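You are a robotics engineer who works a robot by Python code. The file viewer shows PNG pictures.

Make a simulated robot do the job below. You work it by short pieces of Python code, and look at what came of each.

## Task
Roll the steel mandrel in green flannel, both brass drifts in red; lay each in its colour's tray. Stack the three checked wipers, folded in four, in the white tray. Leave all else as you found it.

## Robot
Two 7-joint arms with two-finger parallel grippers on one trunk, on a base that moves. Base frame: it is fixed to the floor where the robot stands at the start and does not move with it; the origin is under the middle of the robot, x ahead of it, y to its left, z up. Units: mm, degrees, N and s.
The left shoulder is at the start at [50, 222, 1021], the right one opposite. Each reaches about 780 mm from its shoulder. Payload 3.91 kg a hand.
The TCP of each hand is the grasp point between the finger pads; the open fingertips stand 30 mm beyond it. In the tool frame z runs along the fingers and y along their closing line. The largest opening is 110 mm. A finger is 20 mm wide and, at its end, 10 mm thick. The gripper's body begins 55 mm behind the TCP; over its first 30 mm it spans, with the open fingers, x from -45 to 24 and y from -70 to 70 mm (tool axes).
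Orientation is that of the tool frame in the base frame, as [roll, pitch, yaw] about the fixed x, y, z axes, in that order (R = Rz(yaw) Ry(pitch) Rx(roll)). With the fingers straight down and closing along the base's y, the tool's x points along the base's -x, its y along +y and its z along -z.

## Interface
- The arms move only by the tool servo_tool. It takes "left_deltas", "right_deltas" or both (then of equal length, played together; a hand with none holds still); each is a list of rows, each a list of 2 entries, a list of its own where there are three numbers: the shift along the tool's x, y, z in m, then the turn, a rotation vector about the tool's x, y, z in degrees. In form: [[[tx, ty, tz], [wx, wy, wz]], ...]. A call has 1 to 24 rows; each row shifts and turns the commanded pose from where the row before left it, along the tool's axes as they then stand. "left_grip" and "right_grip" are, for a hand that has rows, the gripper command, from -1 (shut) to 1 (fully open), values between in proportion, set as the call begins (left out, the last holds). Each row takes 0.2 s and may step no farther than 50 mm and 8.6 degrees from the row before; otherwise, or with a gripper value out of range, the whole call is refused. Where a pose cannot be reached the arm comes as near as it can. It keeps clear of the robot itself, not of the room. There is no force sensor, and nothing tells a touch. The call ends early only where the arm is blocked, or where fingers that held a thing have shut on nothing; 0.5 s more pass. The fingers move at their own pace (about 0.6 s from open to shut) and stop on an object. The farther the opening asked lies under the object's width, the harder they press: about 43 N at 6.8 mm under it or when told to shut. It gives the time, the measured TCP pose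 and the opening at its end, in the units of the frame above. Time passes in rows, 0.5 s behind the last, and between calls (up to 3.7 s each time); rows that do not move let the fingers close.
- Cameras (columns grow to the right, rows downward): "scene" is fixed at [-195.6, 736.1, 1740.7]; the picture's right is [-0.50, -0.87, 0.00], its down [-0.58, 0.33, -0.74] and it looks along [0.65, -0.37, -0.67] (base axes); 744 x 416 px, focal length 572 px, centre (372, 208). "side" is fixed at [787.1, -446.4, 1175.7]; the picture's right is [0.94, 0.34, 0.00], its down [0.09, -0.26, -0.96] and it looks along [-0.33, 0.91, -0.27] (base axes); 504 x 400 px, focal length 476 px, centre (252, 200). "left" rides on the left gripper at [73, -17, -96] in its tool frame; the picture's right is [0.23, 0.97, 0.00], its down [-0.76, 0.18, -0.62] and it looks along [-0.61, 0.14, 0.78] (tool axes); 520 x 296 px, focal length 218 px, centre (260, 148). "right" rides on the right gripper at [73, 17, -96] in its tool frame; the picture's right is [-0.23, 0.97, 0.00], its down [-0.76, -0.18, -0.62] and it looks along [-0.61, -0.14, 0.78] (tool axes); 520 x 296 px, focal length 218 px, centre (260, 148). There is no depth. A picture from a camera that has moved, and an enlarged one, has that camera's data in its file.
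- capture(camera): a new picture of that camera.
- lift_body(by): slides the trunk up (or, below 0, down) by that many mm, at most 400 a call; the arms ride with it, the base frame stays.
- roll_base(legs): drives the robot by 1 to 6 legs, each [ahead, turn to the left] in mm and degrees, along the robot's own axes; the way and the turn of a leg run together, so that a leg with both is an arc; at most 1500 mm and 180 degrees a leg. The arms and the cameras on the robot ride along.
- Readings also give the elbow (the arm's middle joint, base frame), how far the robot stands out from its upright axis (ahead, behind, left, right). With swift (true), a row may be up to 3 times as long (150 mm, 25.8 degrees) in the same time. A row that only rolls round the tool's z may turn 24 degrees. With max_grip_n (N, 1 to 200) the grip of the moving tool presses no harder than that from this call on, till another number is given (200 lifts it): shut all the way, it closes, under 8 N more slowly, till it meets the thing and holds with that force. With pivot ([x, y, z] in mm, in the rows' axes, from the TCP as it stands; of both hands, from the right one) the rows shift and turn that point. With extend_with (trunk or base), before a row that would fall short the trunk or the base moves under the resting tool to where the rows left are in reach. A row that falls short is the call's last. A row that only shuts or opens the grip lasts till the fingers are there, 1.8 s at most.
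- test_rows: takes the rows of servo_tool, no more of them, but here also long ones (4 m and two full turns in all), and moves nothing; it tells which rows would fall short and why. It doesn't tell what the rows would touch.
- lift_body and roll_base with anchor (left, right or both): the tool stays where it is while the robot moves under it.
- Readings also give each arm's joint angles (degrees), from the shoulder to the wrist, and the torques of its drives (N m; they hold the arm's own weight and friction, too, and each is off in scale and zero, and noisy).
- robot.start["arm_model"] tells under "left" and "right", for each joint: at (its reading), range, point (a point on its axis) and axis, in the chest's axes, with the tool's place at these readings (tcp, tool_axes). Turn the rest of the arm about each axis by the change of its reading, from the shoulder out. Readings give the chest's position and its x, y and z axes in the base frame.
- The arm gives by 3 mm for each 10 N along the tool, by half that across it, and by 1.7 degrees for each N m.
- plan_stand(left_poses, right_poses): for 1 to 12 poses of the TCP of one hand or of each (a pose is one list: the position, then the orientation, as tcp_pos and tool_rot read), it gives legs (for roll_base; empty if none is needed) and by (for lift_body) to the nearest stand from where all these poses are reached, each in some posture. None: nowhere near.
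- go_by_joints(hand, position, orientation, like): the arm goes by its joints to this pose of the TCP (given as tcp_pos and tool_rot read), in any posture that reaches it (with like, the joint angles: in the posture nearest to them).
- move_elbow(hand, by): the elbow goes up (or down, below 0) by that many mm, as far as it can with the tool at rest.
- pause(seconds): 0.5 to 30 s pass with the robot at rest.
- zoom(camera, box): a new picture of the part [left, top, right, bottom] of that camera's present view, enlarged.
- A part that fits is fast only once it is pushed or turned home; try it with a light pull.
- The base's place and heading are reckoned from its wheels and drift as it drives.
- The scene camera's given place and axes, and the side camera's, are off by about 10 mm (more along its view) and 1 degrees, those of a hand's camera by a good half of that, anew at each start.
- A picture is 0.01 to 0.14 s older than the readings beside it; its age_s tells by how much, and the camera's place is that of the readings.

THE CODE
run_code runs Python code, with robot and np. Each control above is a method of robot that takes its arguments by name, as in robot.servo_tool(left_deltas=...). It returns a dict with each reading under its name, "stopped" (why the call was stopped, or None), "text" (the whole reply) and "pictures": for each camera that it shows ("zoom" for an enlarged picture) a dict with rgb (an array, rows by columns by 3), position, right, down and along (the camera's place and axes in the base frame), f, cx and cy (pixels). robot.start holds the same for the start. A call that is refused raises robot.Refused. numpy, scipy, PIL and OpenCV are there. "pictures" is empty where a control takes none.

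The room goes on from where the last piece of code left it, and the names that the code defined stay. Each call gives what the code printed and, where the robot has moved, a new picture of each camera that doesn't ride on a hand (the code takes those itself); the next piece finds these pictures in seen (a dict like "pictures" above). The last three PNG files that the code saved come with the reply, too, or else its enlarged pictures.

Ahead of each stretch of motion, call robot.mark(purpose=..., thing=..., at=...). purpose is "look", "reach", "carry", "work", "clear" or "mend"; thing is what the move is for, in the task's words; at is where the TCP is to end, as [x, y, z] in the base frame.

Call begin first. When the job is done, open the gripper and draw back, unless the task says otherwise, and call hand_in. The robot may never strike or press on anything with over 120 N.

Request:
begin()

```text
The code runs in /workdir/runs/start0.
time_s: 0.0
left_tcp_pos: [285.2, 394.7, 992.9]
left_tool_rot: [180.0, 0.0, -180.0]
left_opening: 110.0
left_joint angles: [26.2, 103.9, -0.3, 118.6, 114.5, -106.3, 28.8]
left_joint torques: [3.91, 8.79, 4.28, -2.41, -0.06, -0.02, 0.0]
left_elbow: [36.0, 511.0, 1094.0]
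right_tcp_pos: [341.6, 15.8, 1019.4]
right_tool_rot: [180.0, 0.0, -180.0]
right_opening: 110.0
right_joint angles: [109.5, 11.0, -74.9, 96.3, -68.2, 105.6, -89.2]
right_joint torques: [12.23, 1.72, 3.88, -2.34, 0.09, -0.06, 0.02]
right_elbow: [327.0, -260.0, 1125.0]
trunk travel left (down, up): [-263.0, 219.0]
robot x, y, heading: [1.2, 1.9, 0.1]
stands out: [400.0, 290.0, 580.0, 320.0]
chest position: [0.0, -0.0, 1021.3]
chest axes: [[1.0, 0.0, 0.0], [0.0, 1.0, 0.0], [0.0, 0.0, 1.0]]
at 0 s; pictures: scene, side
```

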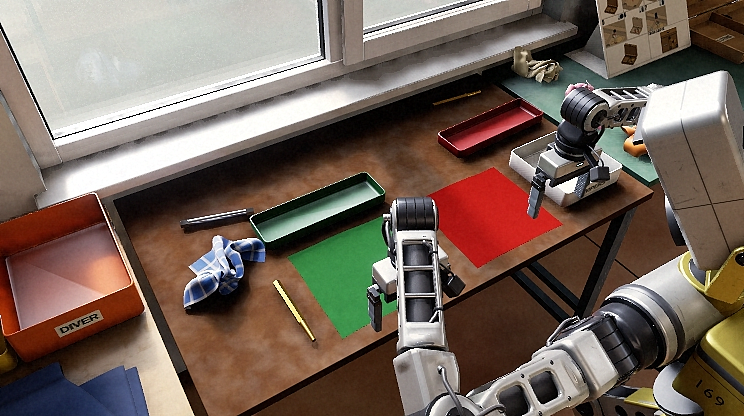

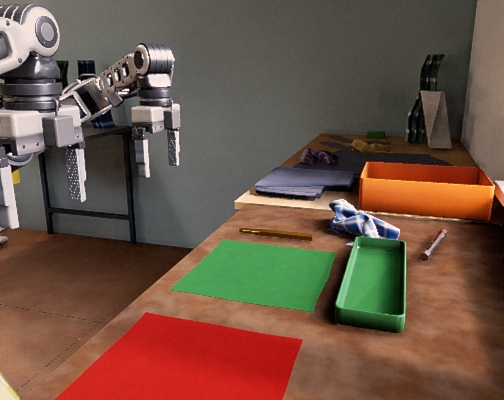

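```python
from PIL import Image
import cv2
print(robot.start.keys())
print(robot.start["arm_model"])
def save(p,name,scale=1):
    im=Image.fromarray(np.asarray(p['rgb']).astype(np.uint8))
    if scale!=1: im=im.resize((int(im.width*scale),int(im.height*scale)),Image.LANCZOS)
    im.save(name)
r=robot.capture(camera='left');save(r['pictures']['left'],'l.png',2)
r=robot.capture(camera='right');save(r['pictures']['right'],'r.png',2)
r=robot.capture(camera='scene');save(r['pictures']['scene'],'s.png',2)
print({k:v for k,v in r['pictures']['scene'].items() if k!='rgb'})
```

```text
dict_keys(['stopped', 'text', 'time_s', 'left_tcp_pos', 'left_tool_rot', 'left_opening', 'left_joint angles', 'left_joint torques', 'left_elbow', 'right_tcp_pos', 'right_tool_rot', 'right_opening', 'right_joint angles', 'right_joint torques', 'right_elbow', 'trunk travel left (down, up)', 'robot x, y, heading', 'stands out', 'chest position', 'chest axes', 'pictures', 'arm_model'])
{'left': {'at': [26.2, 103.89, -0.31, 118.59, 114.54, -106.31, 28.83], 'range': [[-66.0, 170.0], [-23.0, 147.0], [-147.0, 147.0], [2.0, 144.0], [-164.0, 164.0], [-115.0, 115.0], [-172.0, 172.0]], 'point': [[50.0, 157.8, 0.0], [50.0, 222.2, 0.0], [40.5, 308.9, 19.2], [36.4, 511.2, 72.9], [120.7, 485.5, 106.7], [285.3, 394.8, 161.6], [285.3, 394.8, 106.6]], 'axis': [[0.0, -1.0, 0.0], [0.8973, 0.0, 0.4415], [0.106, -0.9707, -0.2155], [0.4236, 0.2401, -0.8734], [-0.8407, 0.4633, -0.2804], [-0.4828, -0.8757, 0.0005], [0.0007, 0.0002, 1.0]], 'slides': [False, False, False, False, False, False, False], 'tcp': [285.2, 394.7, -28.4], 'tool_axes': [[-1.0, 0.0008, 0.0007], [0.0008, 1.0, -0.0002], [-0.0007, -0.0002, -1.0]]}, 'right': {'at': [109.46, 10.99, -74.92, 96.27, -68.18, 105.57, -89.15], 'range': [[-66.0, 170.0], [-23.0, 147.0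], [-147.0, 147.0], [2.0, 144.0], [-164.0, 164.0], [-115.0, 115.0], [-172.0, 172.0]], 'point': [[50.0, -157.8, 0.0], [50.0, -222.2, 0.0], [132.6, -239.3, 29.2], [327.2, -260.0, 103.4], [344.4, -173.0, 135.4], [341.5, 15.6, 188.1], [341.5, 15.7, 133.1]], 'axis': [[0.0, -1.0, 0.0], [0.3331, 0.0, -0.9429], [0.9256, -0.1906, 0.327], [-0.3684, -0.2554, 0.8939], [-0.0149, 0.963, 0.2691], [-0.9999, -0.0153, -0.0006], [0.0006, 0.0006, -1.0]], 'slides': [False, False, False, False, False, False, False], 'tcp': [341.6, 15.8, -1.9], 'tool_axes': [[-1.0, -0.0004, -0.0006], [-0.0004, 1.0, 0.0006], [0.0006, 0.0006, -1.0]]}}
{'position': array([-195.6,  736.1, 1740.7]), 'right': array([-0.4978, -0.8673,  0.    ]), 'down': array([-0.5794,  0.3326, -0.7441]), 'along': array([ 0.6454, -0.3705, -0.668 ]), 'f': 571.5, 'cx': 372.0, 'cy': 208.0, 'age_s': 0.119}
at 0 s; pictures: l.png, r.png, s.png
```

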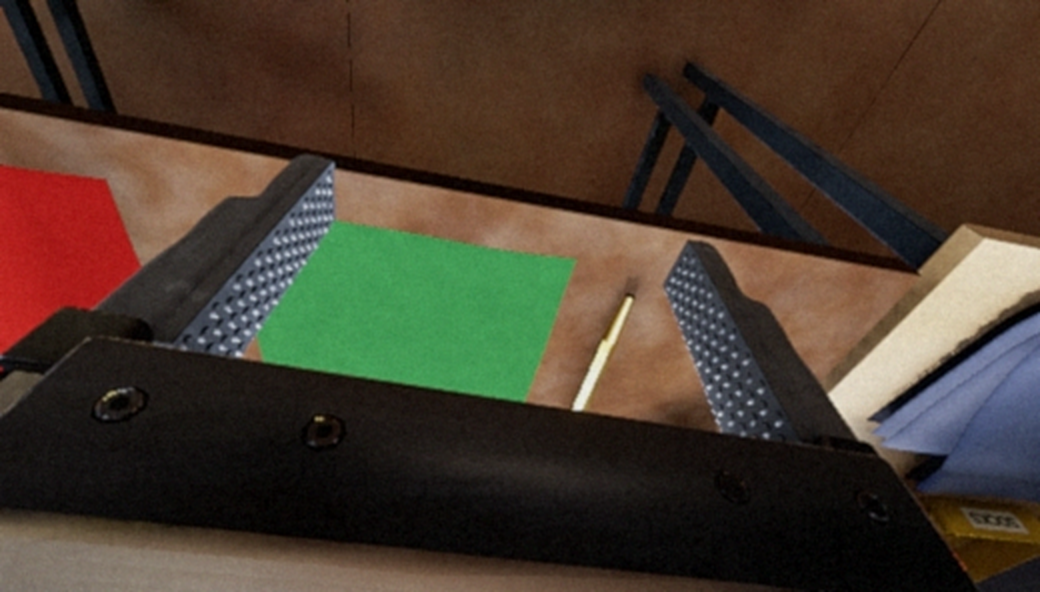

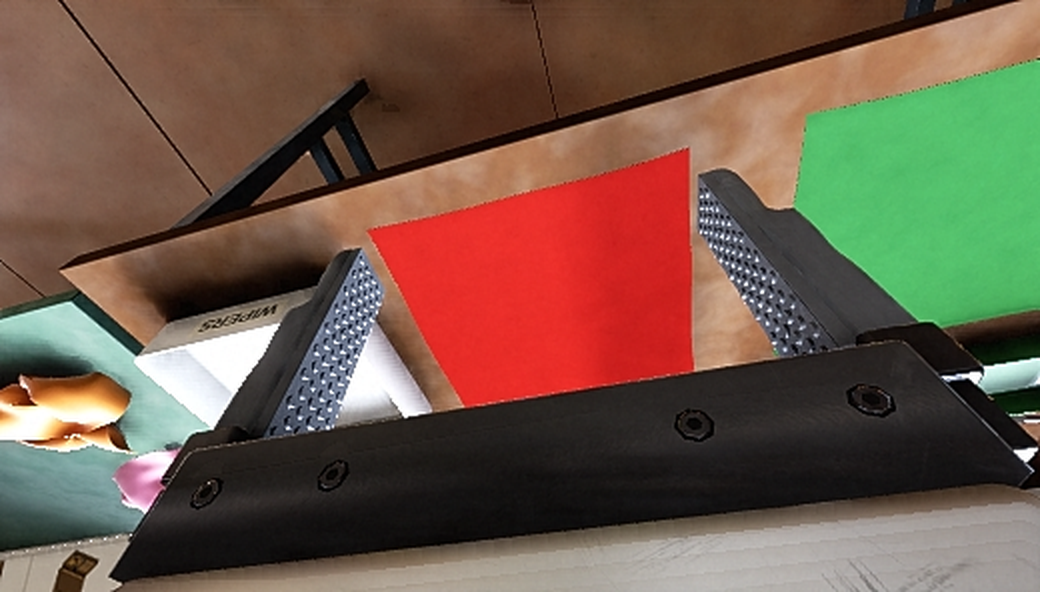

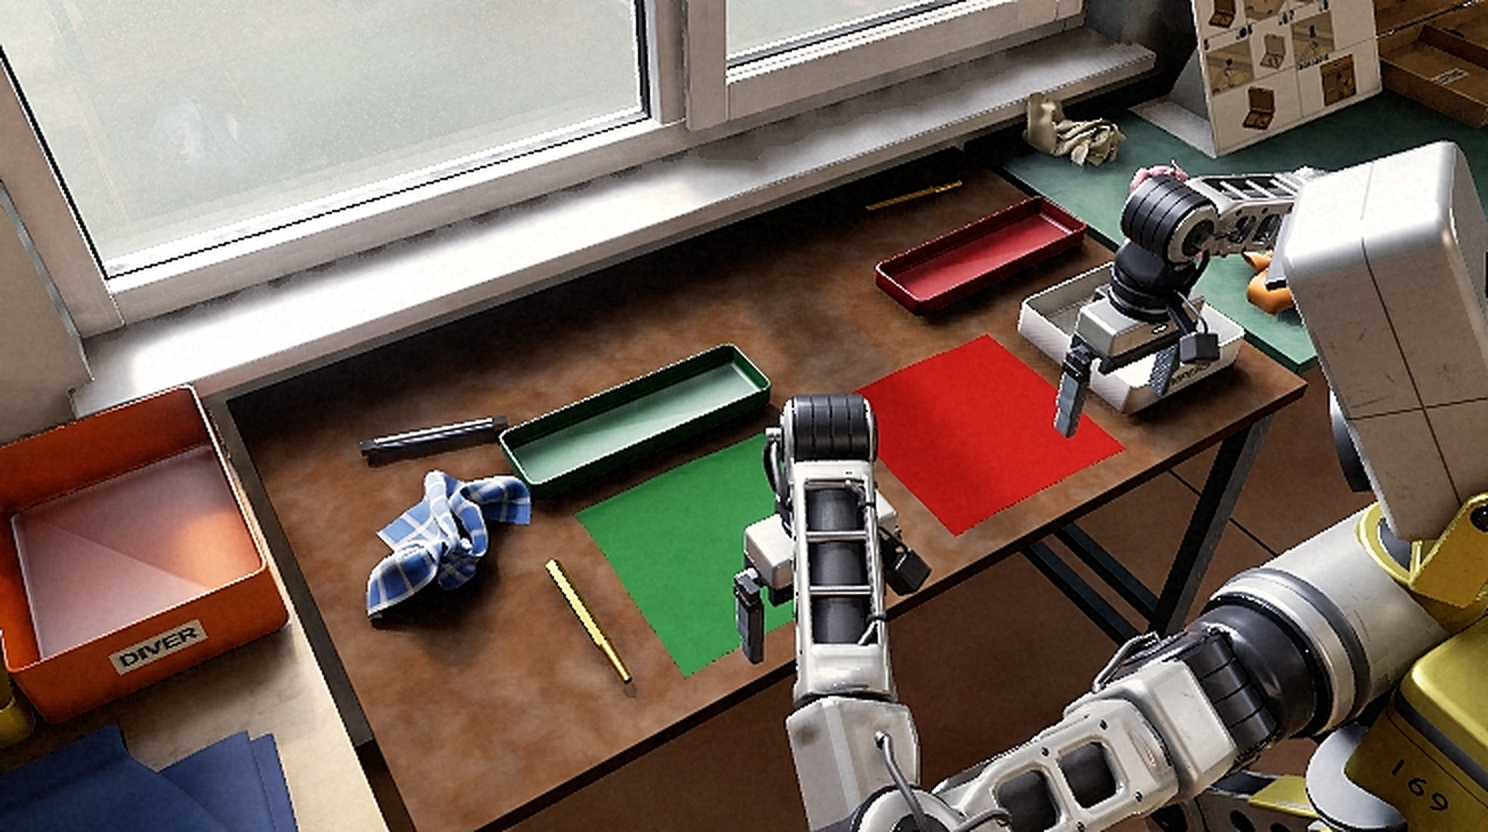

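```python
def zoom(cam,box,name=None):
    r=robot.zoom(camera=cam,box=box)
    p=r['pictures']['zoom']
    if name: save(p,name)
    return p
p=zoom('scene',[490,20,690,170],'a.png'); print(p['rgb'].shape,{k:v for k,v in p.items() if k!='rgb'})
p=zoom('scene',[160,170,340,350],'b.png')
p=zoom('side',[240,110,504,260],'c.png')
```

```text
(416, 744, 3) {'position': array([-195.6,  736.1, 1740.7]), 'right': array([-0.4978, -0.8673,  0.    ]), 'down': array([-0.5794,  0.3326, -0.7441]), 'along': array([ 0.6454, -0.3705, -0.668 ]), 'f': 1584.9, 'cx': -232.6, 'cy': 521.4, 'age_s': 0.119}
at 0 s; pictures: a.png, b.png, c.png
```

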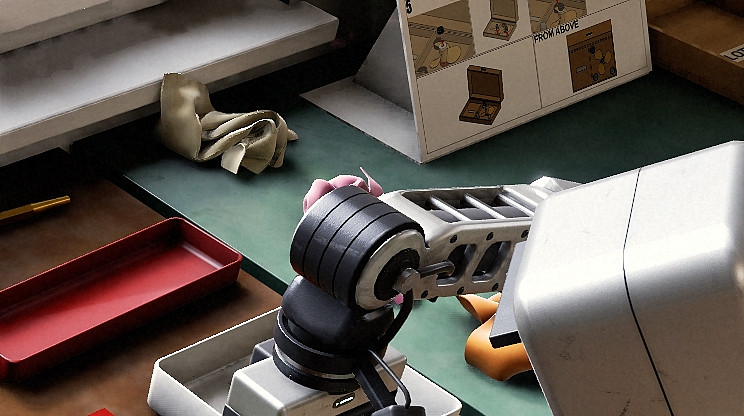

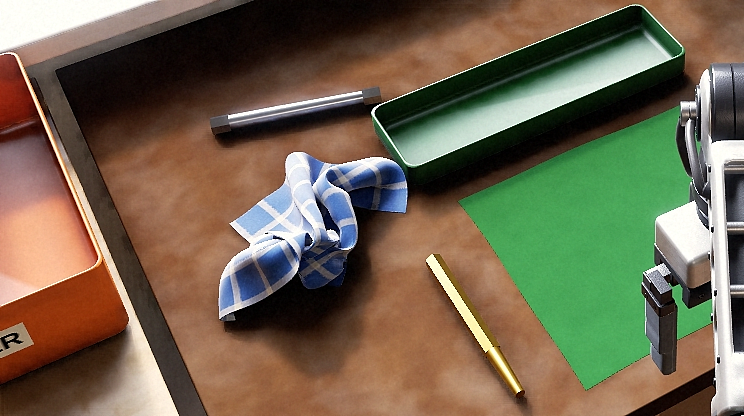

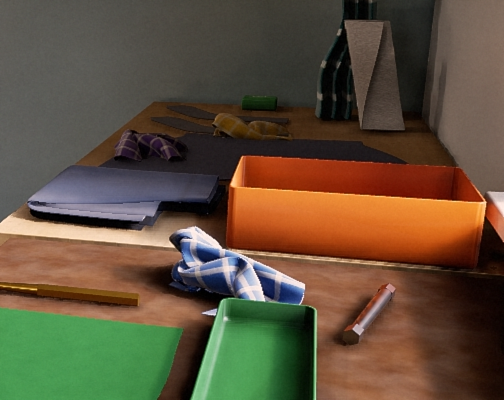

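```python
p=zoom('side',[290,120,390,190],'a.png')
p=zoom('side',[390,40,490,170],'b.png')
p=zoom('side',[40,40,160,160],'c.png')
```

```text
at 0 s; pictures: a.png, b.png, c.png
```

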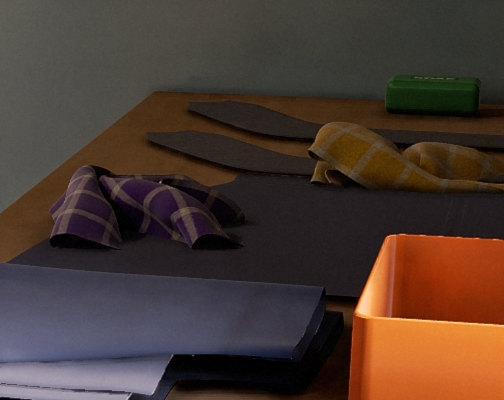

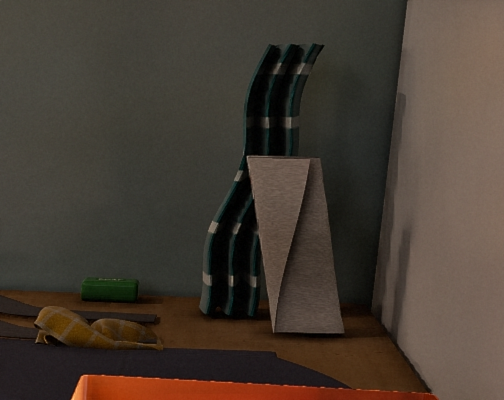

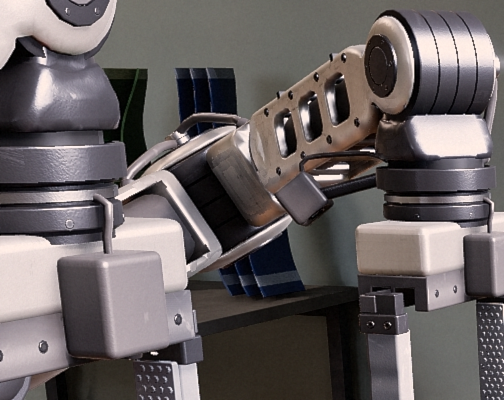

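```python
from scipy.spatial.transform import Rotation as Rot
from scipy.optimize import least_squares
def ray(p,uv):
    d=p['along']+(uv[0]-p['cx'])/p['f']*p['right']+(uv[1]-p['cy'])/p['f']*p['down']
    return np.array(p['position'],float),d/np.linalg.norm(d)
def onz(p,uv,z):
    o,d=ray(p,uv); return o+d*(z-o[2])/d[2]
def proj(p,X):
    v=np.array(X,float)-p['position']; z=v@p['along']
    return np.array([p['cx']+p['f']*(v@p['right'])/z,p['cy']+p['f']*(v@p['down'])/z]).T
def tri(obs):
    A=np.zeros((3,3));b=np.zeros(3)
    for p,uv in obs:
        o,d=ray(p,uv);M=np.eye(3)-np.outer(d,d);A+=M;b+=M@o
    X=np.linalg.solve(A,b)
    return X,[round(float(np.linalg.norm(np.cross(X-ray(p,uv)[0],ray(p,uv)[1]))),1) for p,uv in obs]
def cap(c,name=None,scale=2):
    p=robot.capture(camera=c)['pictures'][c]
    if name: save(p,name,scale)
    return p
np.set_printoptions(precision=1,suppress=True,linewidth=160)
S0=cap('scene');D0=cap('side','d.png',3);L0=cap('left');R0=cap('right')
print('g near-left',tri([(S0,(345,338)),(D0,(223,239)),(L0,(288,130))]))
print('g far-left',tri([(S0,(288.5,257)),(D0,(336,252))]))
print('g near-right',tri([(D0,(171,290)),(L0,(168,110.5)),(R0,(403,57))]))
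print('r near-left',tri([(S0,(478,268)),(D0,(146,312)),(L0,(53.5,89.5)),(R0,(344.5,74))]))
print('r near-right',tri([(S0,(563,225)),(R0,(184,115))]))
print('drift tip',tri([(S0,(314,340)),(D0,(240,230)),(L0,(315,147))]))
p=zoom('scene',[400,60,660,280],'a.png')
```

```text
g near-left (array([392.5, 458.8, 811. ]), [7.8, 2.0, 7.6])
g far-left (array([645. , 462.7, 814. ]), [4.6, 4.6])
g near-right (array([405.1, 243.8, 776.7]), [23.3, 29.5, 25.3])
r near-left (array([406.4, 123.5, 807.6]), [11.9, 0.3, 9.7, 2.3])
r near-right (array([ 395.9, -102.8,  851.5]), [3.5, 3.5])
drift tip (array([412.7, 512.2, 815.9]), [8.9, 1.4, 8.1])
at 0 s; pictures: d.png, a.png
```

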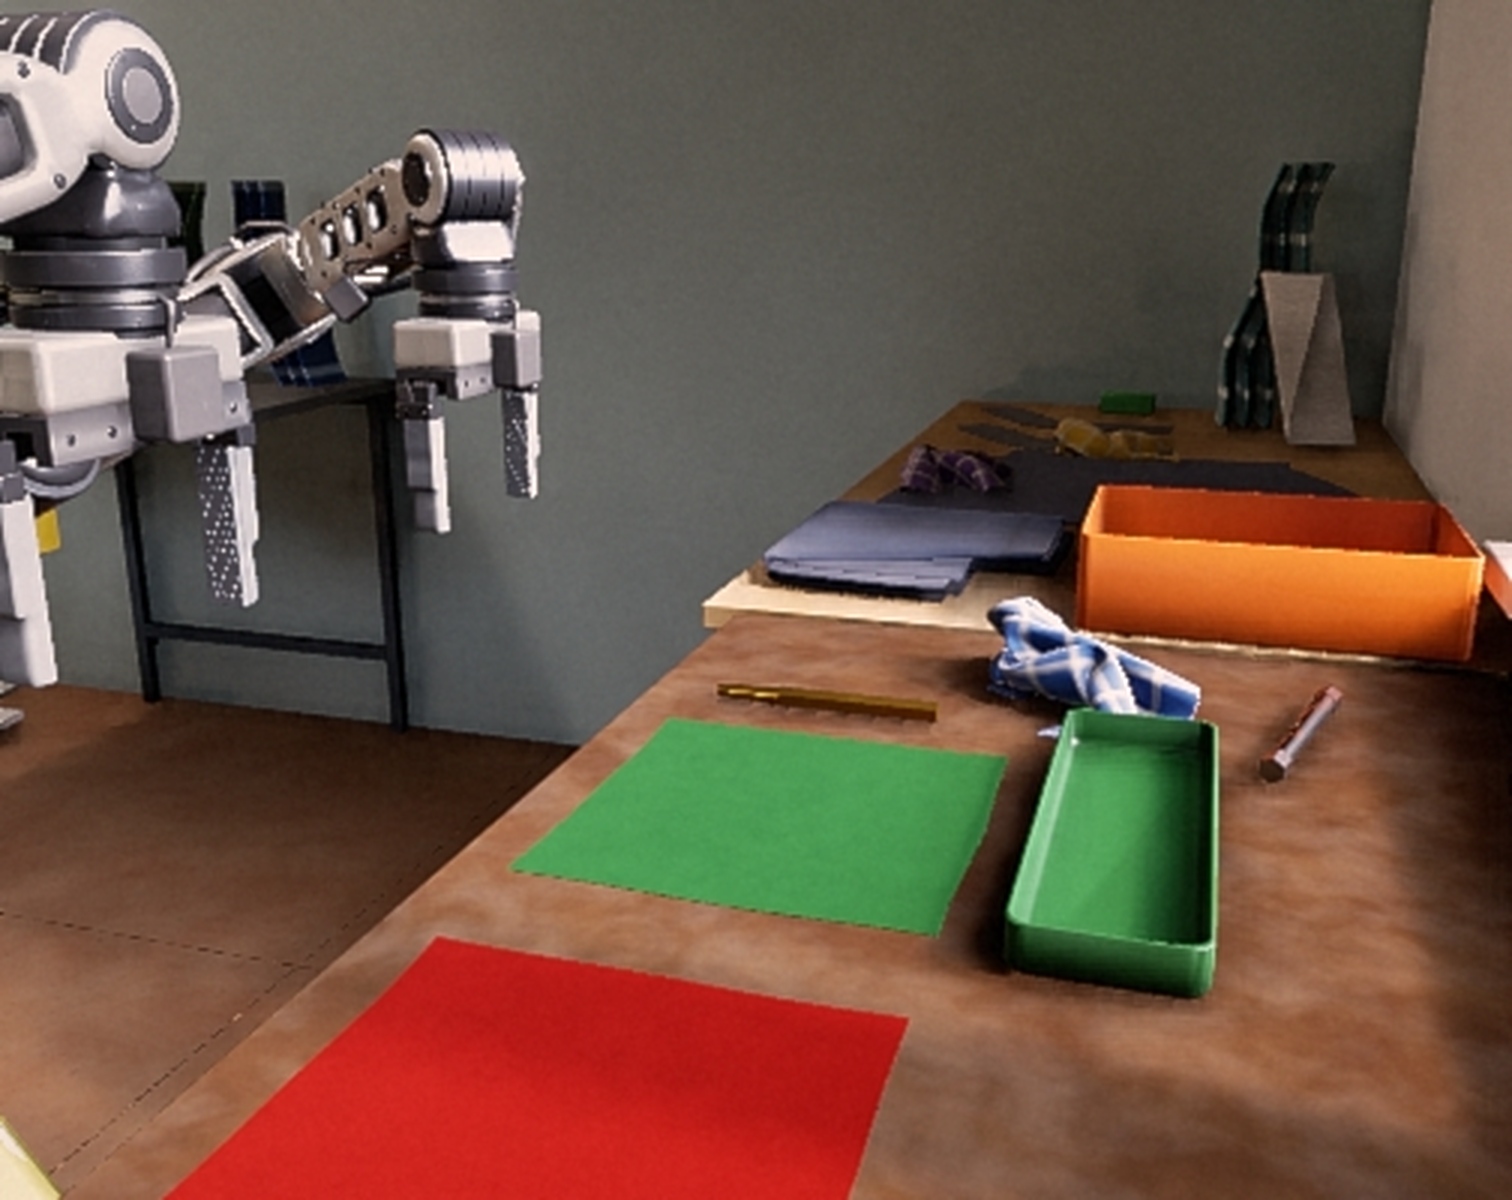

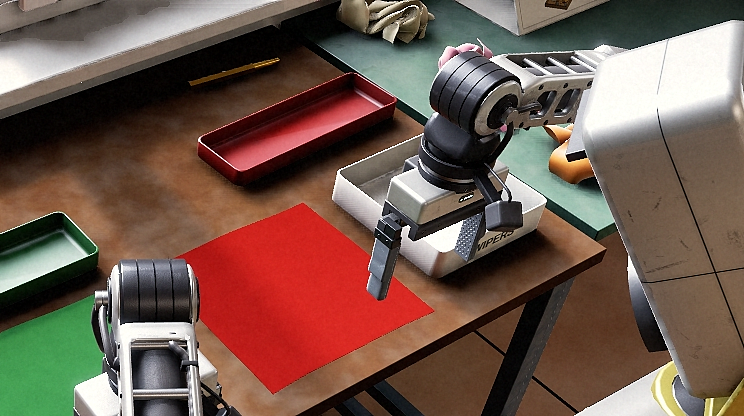

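```python
from PIL import ImageDraw
def grid(cam,box,name,step=10,scale=1.5,marks=None):
    p=zoom(cam,box); p0=cap(cam)
    k=p['f']/p0['f']
    im=Image.fromarray(p['rgb'].astype(np.uint8)); im=im.resize((int(im.width*scale),int(im.height*scale)),Image.LANCZOS)
    d=ImageDraw.Draw(im)
    tz=lambda u,v:(((u-p0['cx'])*k+p['cx'])*scale,((v-p0['cy'])*k+p['cy'])*scale)
    for u in range(0,800,step):
        x,_=tz(u,0)
        if 0<=x<im.width: d.line([(x,0),(x,8)],fill=(255,255,0)); d.text((x+2,8),str(u),fill=(255,255,0))
    for v in range(0,500,step):
        _,y=tz(0,v)
        if 0<=y<im.height: d.line([(0,y),(8,y)],fill=(255,255,0)); d.text((10,y-5),str(v),fill=(255,255,0))
    im.save(name); return p
def mask(p,col):
    a=p['rgb'].astype(float); r,g,b=a[...,0],a[...,1],a[...,2]
    if col=='g': return (g>1.3*r)&(g>1.2*b)&(g>50)
    if col=='r': return (r>3*g)&(r>3*b)&(r>90)
def corner(cam,uv,col,dirv,w=25):
    p=zoom(cam,[uv[0]-w,uv[1]-w*0.6,uv[0]+w,uv[1]+w*0.6]); p0=cap(cam); k=p['f']/p0['f']
    m=cv2.medianBlur(mask(p,col).astype(np.uint8),5)
    n,lab,st,_=cv2.connectedComponentsWithStats(m); i=1+np.argmax(st[1:,4])
    ys,xs=np.nonzero(lab==i)
    U=(xs+.5-p['cx'])/k+p0['cx'];V=(ys+.5-p['cy'])/k+p0['cy']
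    ok=(abs(U-uv[0])<8)&(abs(V-uv[1])<8);U=U[ok];V=V[ok]
    j=np.argmax(U*dirv[0]+V*dirv[1]); return (round(U[j],2),round(V[j],2))
obs={}
obs['gNL']={'scene':corner('scene',(345,338),'g',(0,1)),'side':corner('side',(223,239),'g',(-.5,-1)),'left':corner('left',(288,130),'g',(1,-1))}
obs['gFL']={'scene':corner('scene',(288,257),'g',(-1,-.2)),'side':corner('side',(336,252),'g',(1,-1))}
obs['gNR']={'side':corner('side',(171,290),'g',(-1,.3)),'right':corner('right',(403,57),'g',(-1,-1))}
obs['rNL']={'scene':corner('scene',(478,268),'r',(0,1)),'side':corner('side',(146,312),'r',(-.5,-1)),'left':corner('left',(53,89),'r',(1,-1)),'right':corner('right',(344,74),'r',(1,-1))}
obs['rNR']={'scene':corner('scene',(563,225),'r',(1,0)),'right':corner('right',(184,115),'r',(-1,-.5))}
obs['rFL']={'side':corner('side',(302,339),'r',(1,-1))}
obs['gFR']={'side':corner('side',(313,312),'g',(1,1),w=12)}
obs['rFR']={'scene':corner('scene',(494,167),'r',(0,-1))}
print(obs)
grid('left',[130,60,390,200],'a.png',scale=2.5)
grid('right',[150,60,410,200],'b.png',scale=2.5)
grid('side',[0,120,200,250],'c.png',scale=2.5)
```

```text
{'gNL': {'scene': (np.float64(342.66), np.float64(338.98)), 'side': (np.float64(223.05), np.float64(239.24)), 'left': (np.float64(288.36), np.float64(129.54))}, 'gFL': {'scene': (np.float64(287.31), np.float64(257.04)), 'side': (np.float64(336.14), np.float64(252.25))}, 'gNR': {'side': (np.float64(168.67), np.float64(289.75)), 'right': (np.float64(403.34), np.float64(57.46))}, 'rNL': {'scene': (np.float64(477.47), np.float64(268.47)), 'side': (np.float64(145.76), np.float64(312.05)), 'left': (np.float64(53.06), np.float64(89.66)), 'right': (np.float64(344.55), np.float64(73.96))}, 'rNR': {'scene': (np.float64(563.19), np.float64(224.31)), 'right': (np.float64(183.65), np.float64(115.15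))}, 'rFL': {'side': (np.float64(303.14), np.float64(339.44))}, 'gFR': {'side': (np.float64(312.72), np.float64(311.96))}, 'rFR': {'scene': (np.float64(493.46), np.float64(167.18))}}
at 0 s; pictures: a.png, b.png, c.png
```

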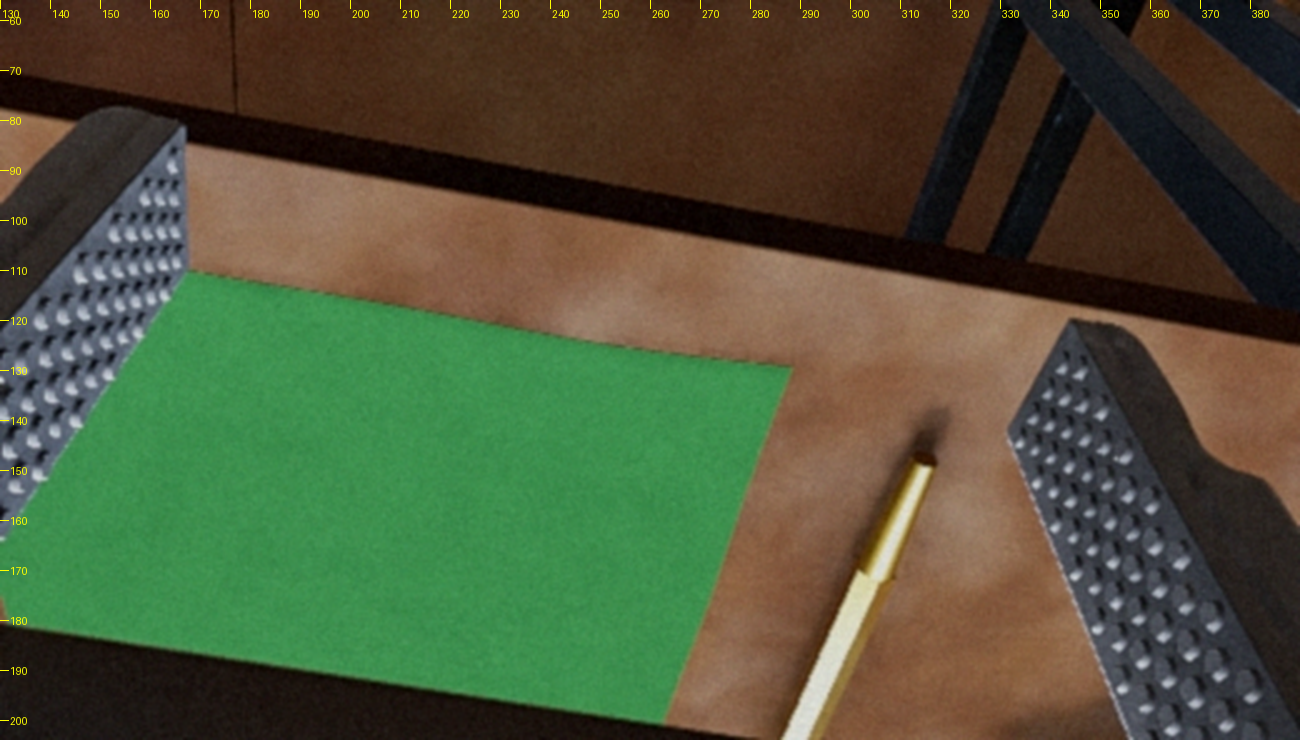

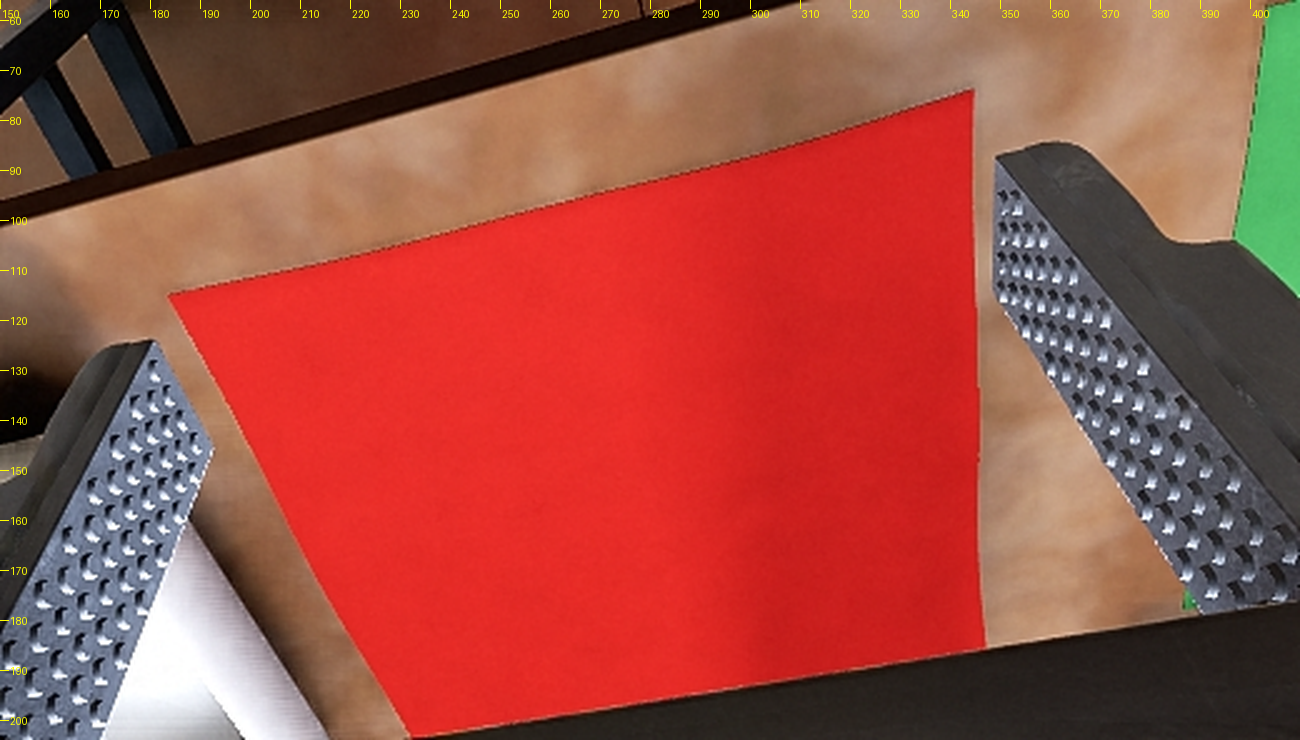

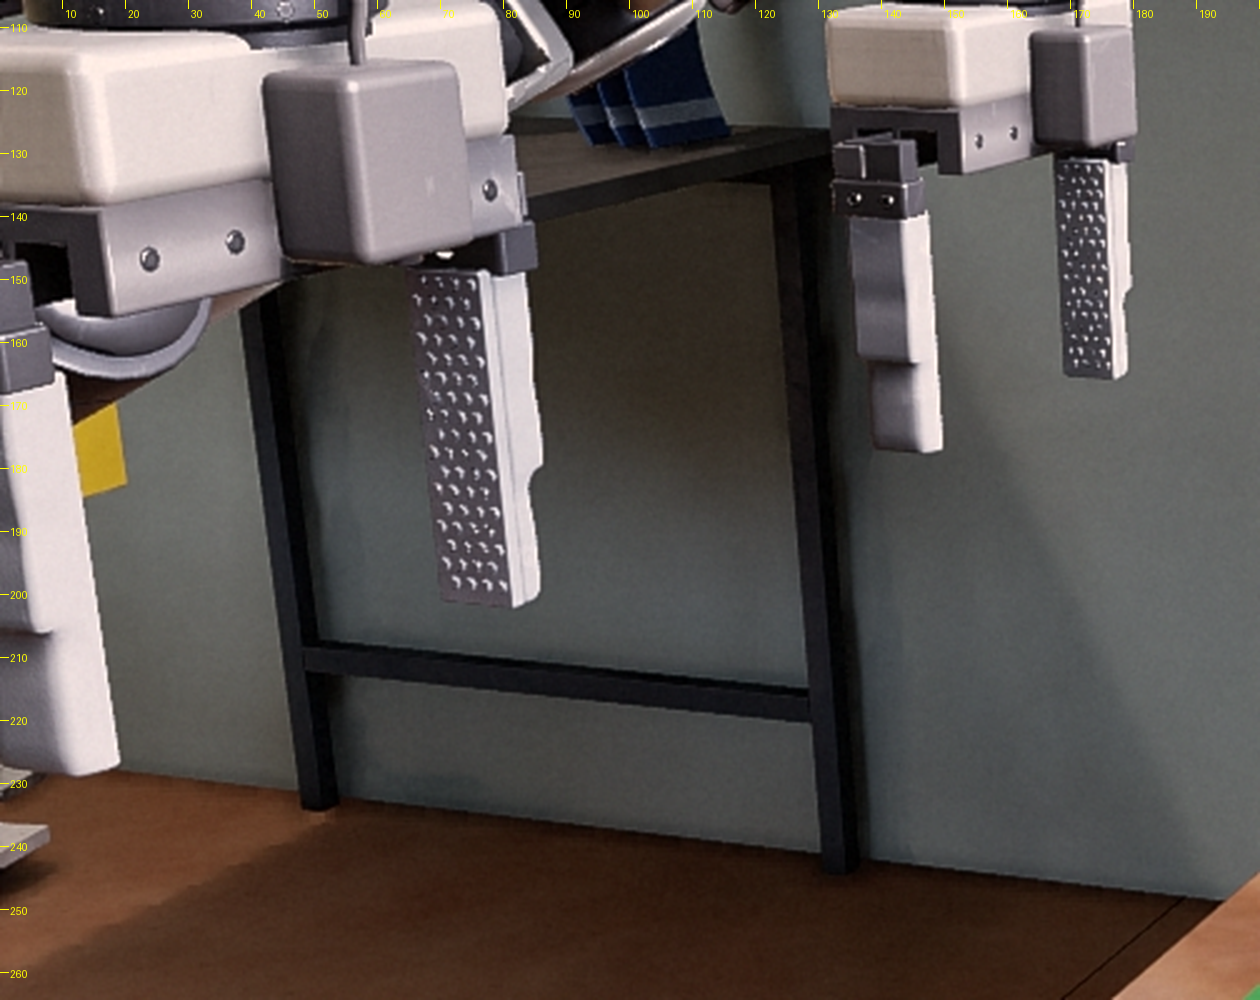

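```python
grid('scene',[300,260,440,345],'a.png',scale=2)
grid('scene',[490,130,660,235],'b.png',scale=2)
grid('scene',[160,160,400,290],'c.png',scale=2)
```

```text
at 0 s; pictures: a.png, b.png, c.png
```

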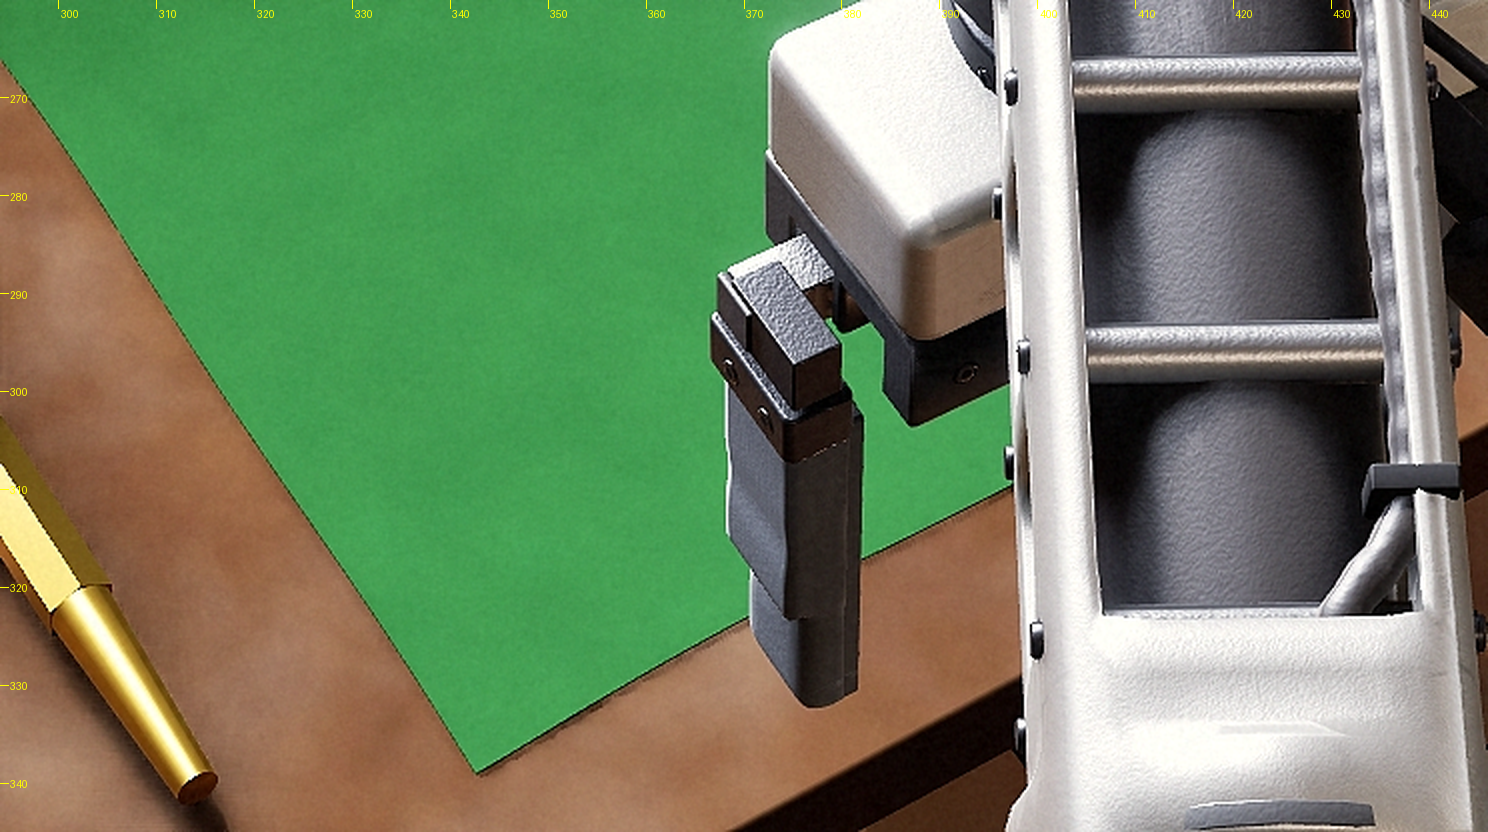

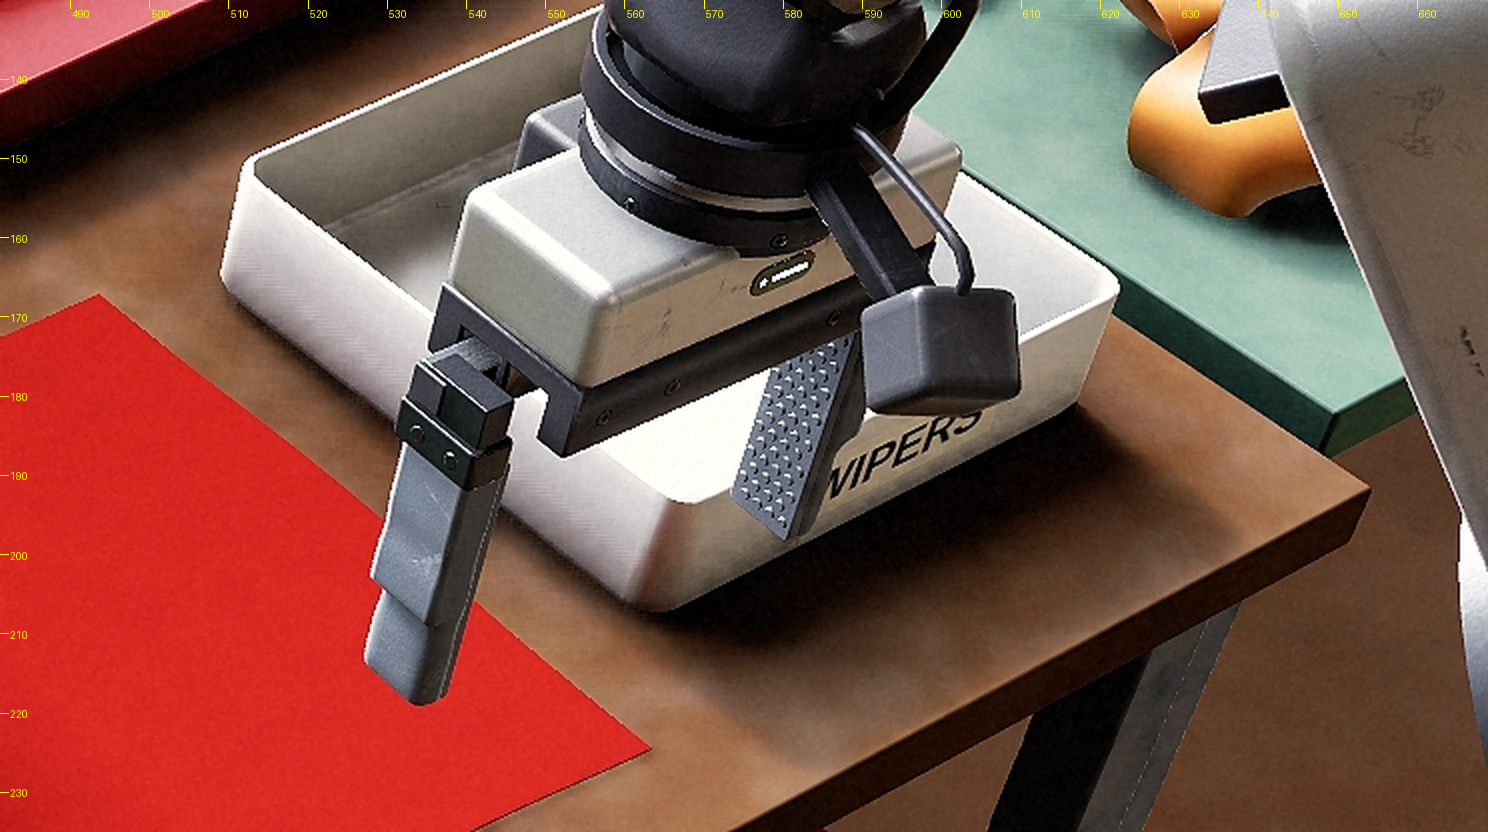

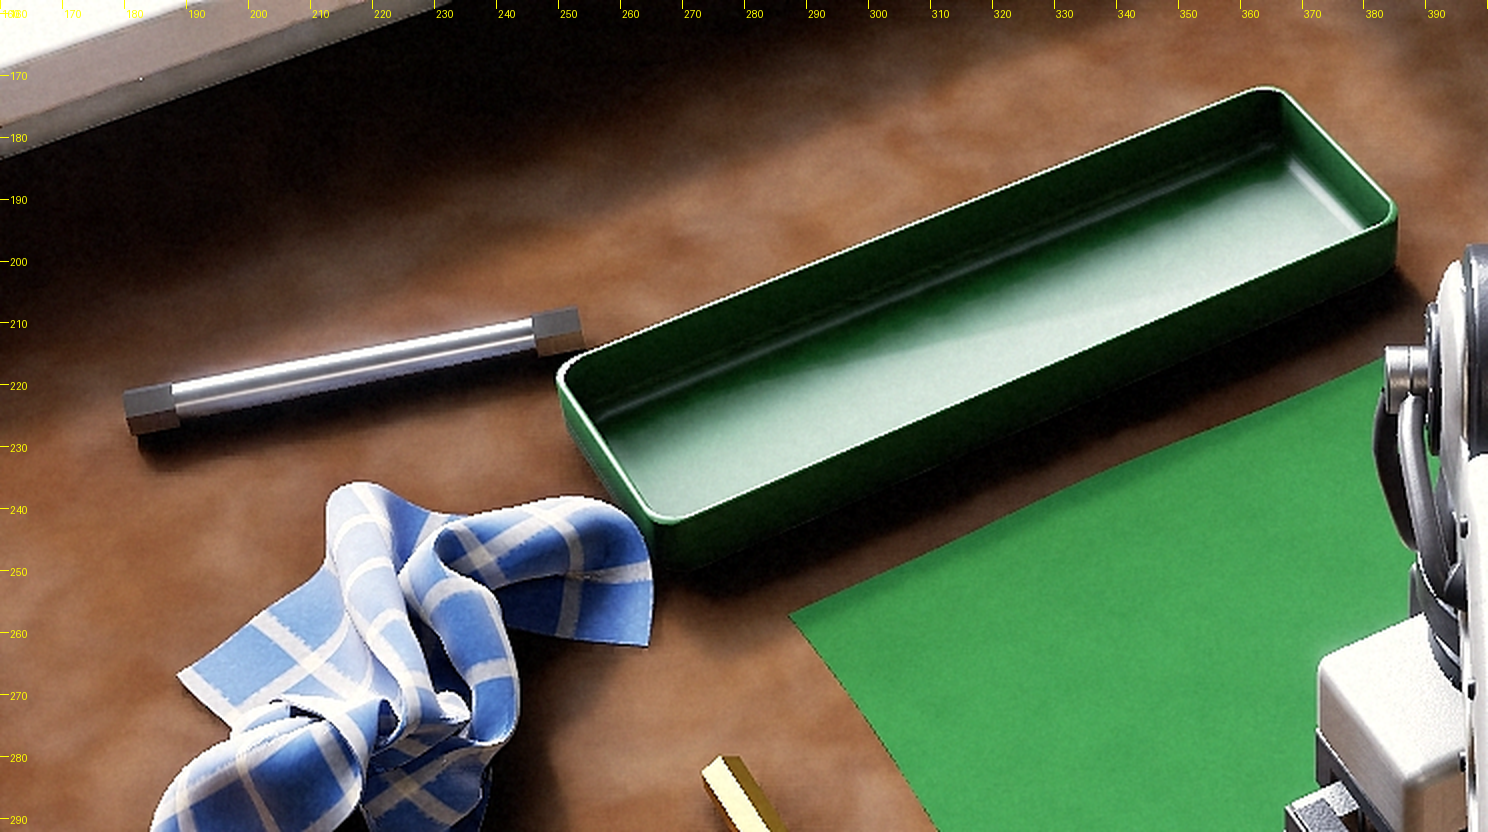

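```python
grid('side',[300,190,470,340],'a.png',scale=2.5)
grid('scene',[410,70,580,170],'b.png',scale=2)
grid('right',[0,100,230,260],'c.png',scale=2.5)
```

```text
at 0 s; pictures: a.png, b.png, c.png
```

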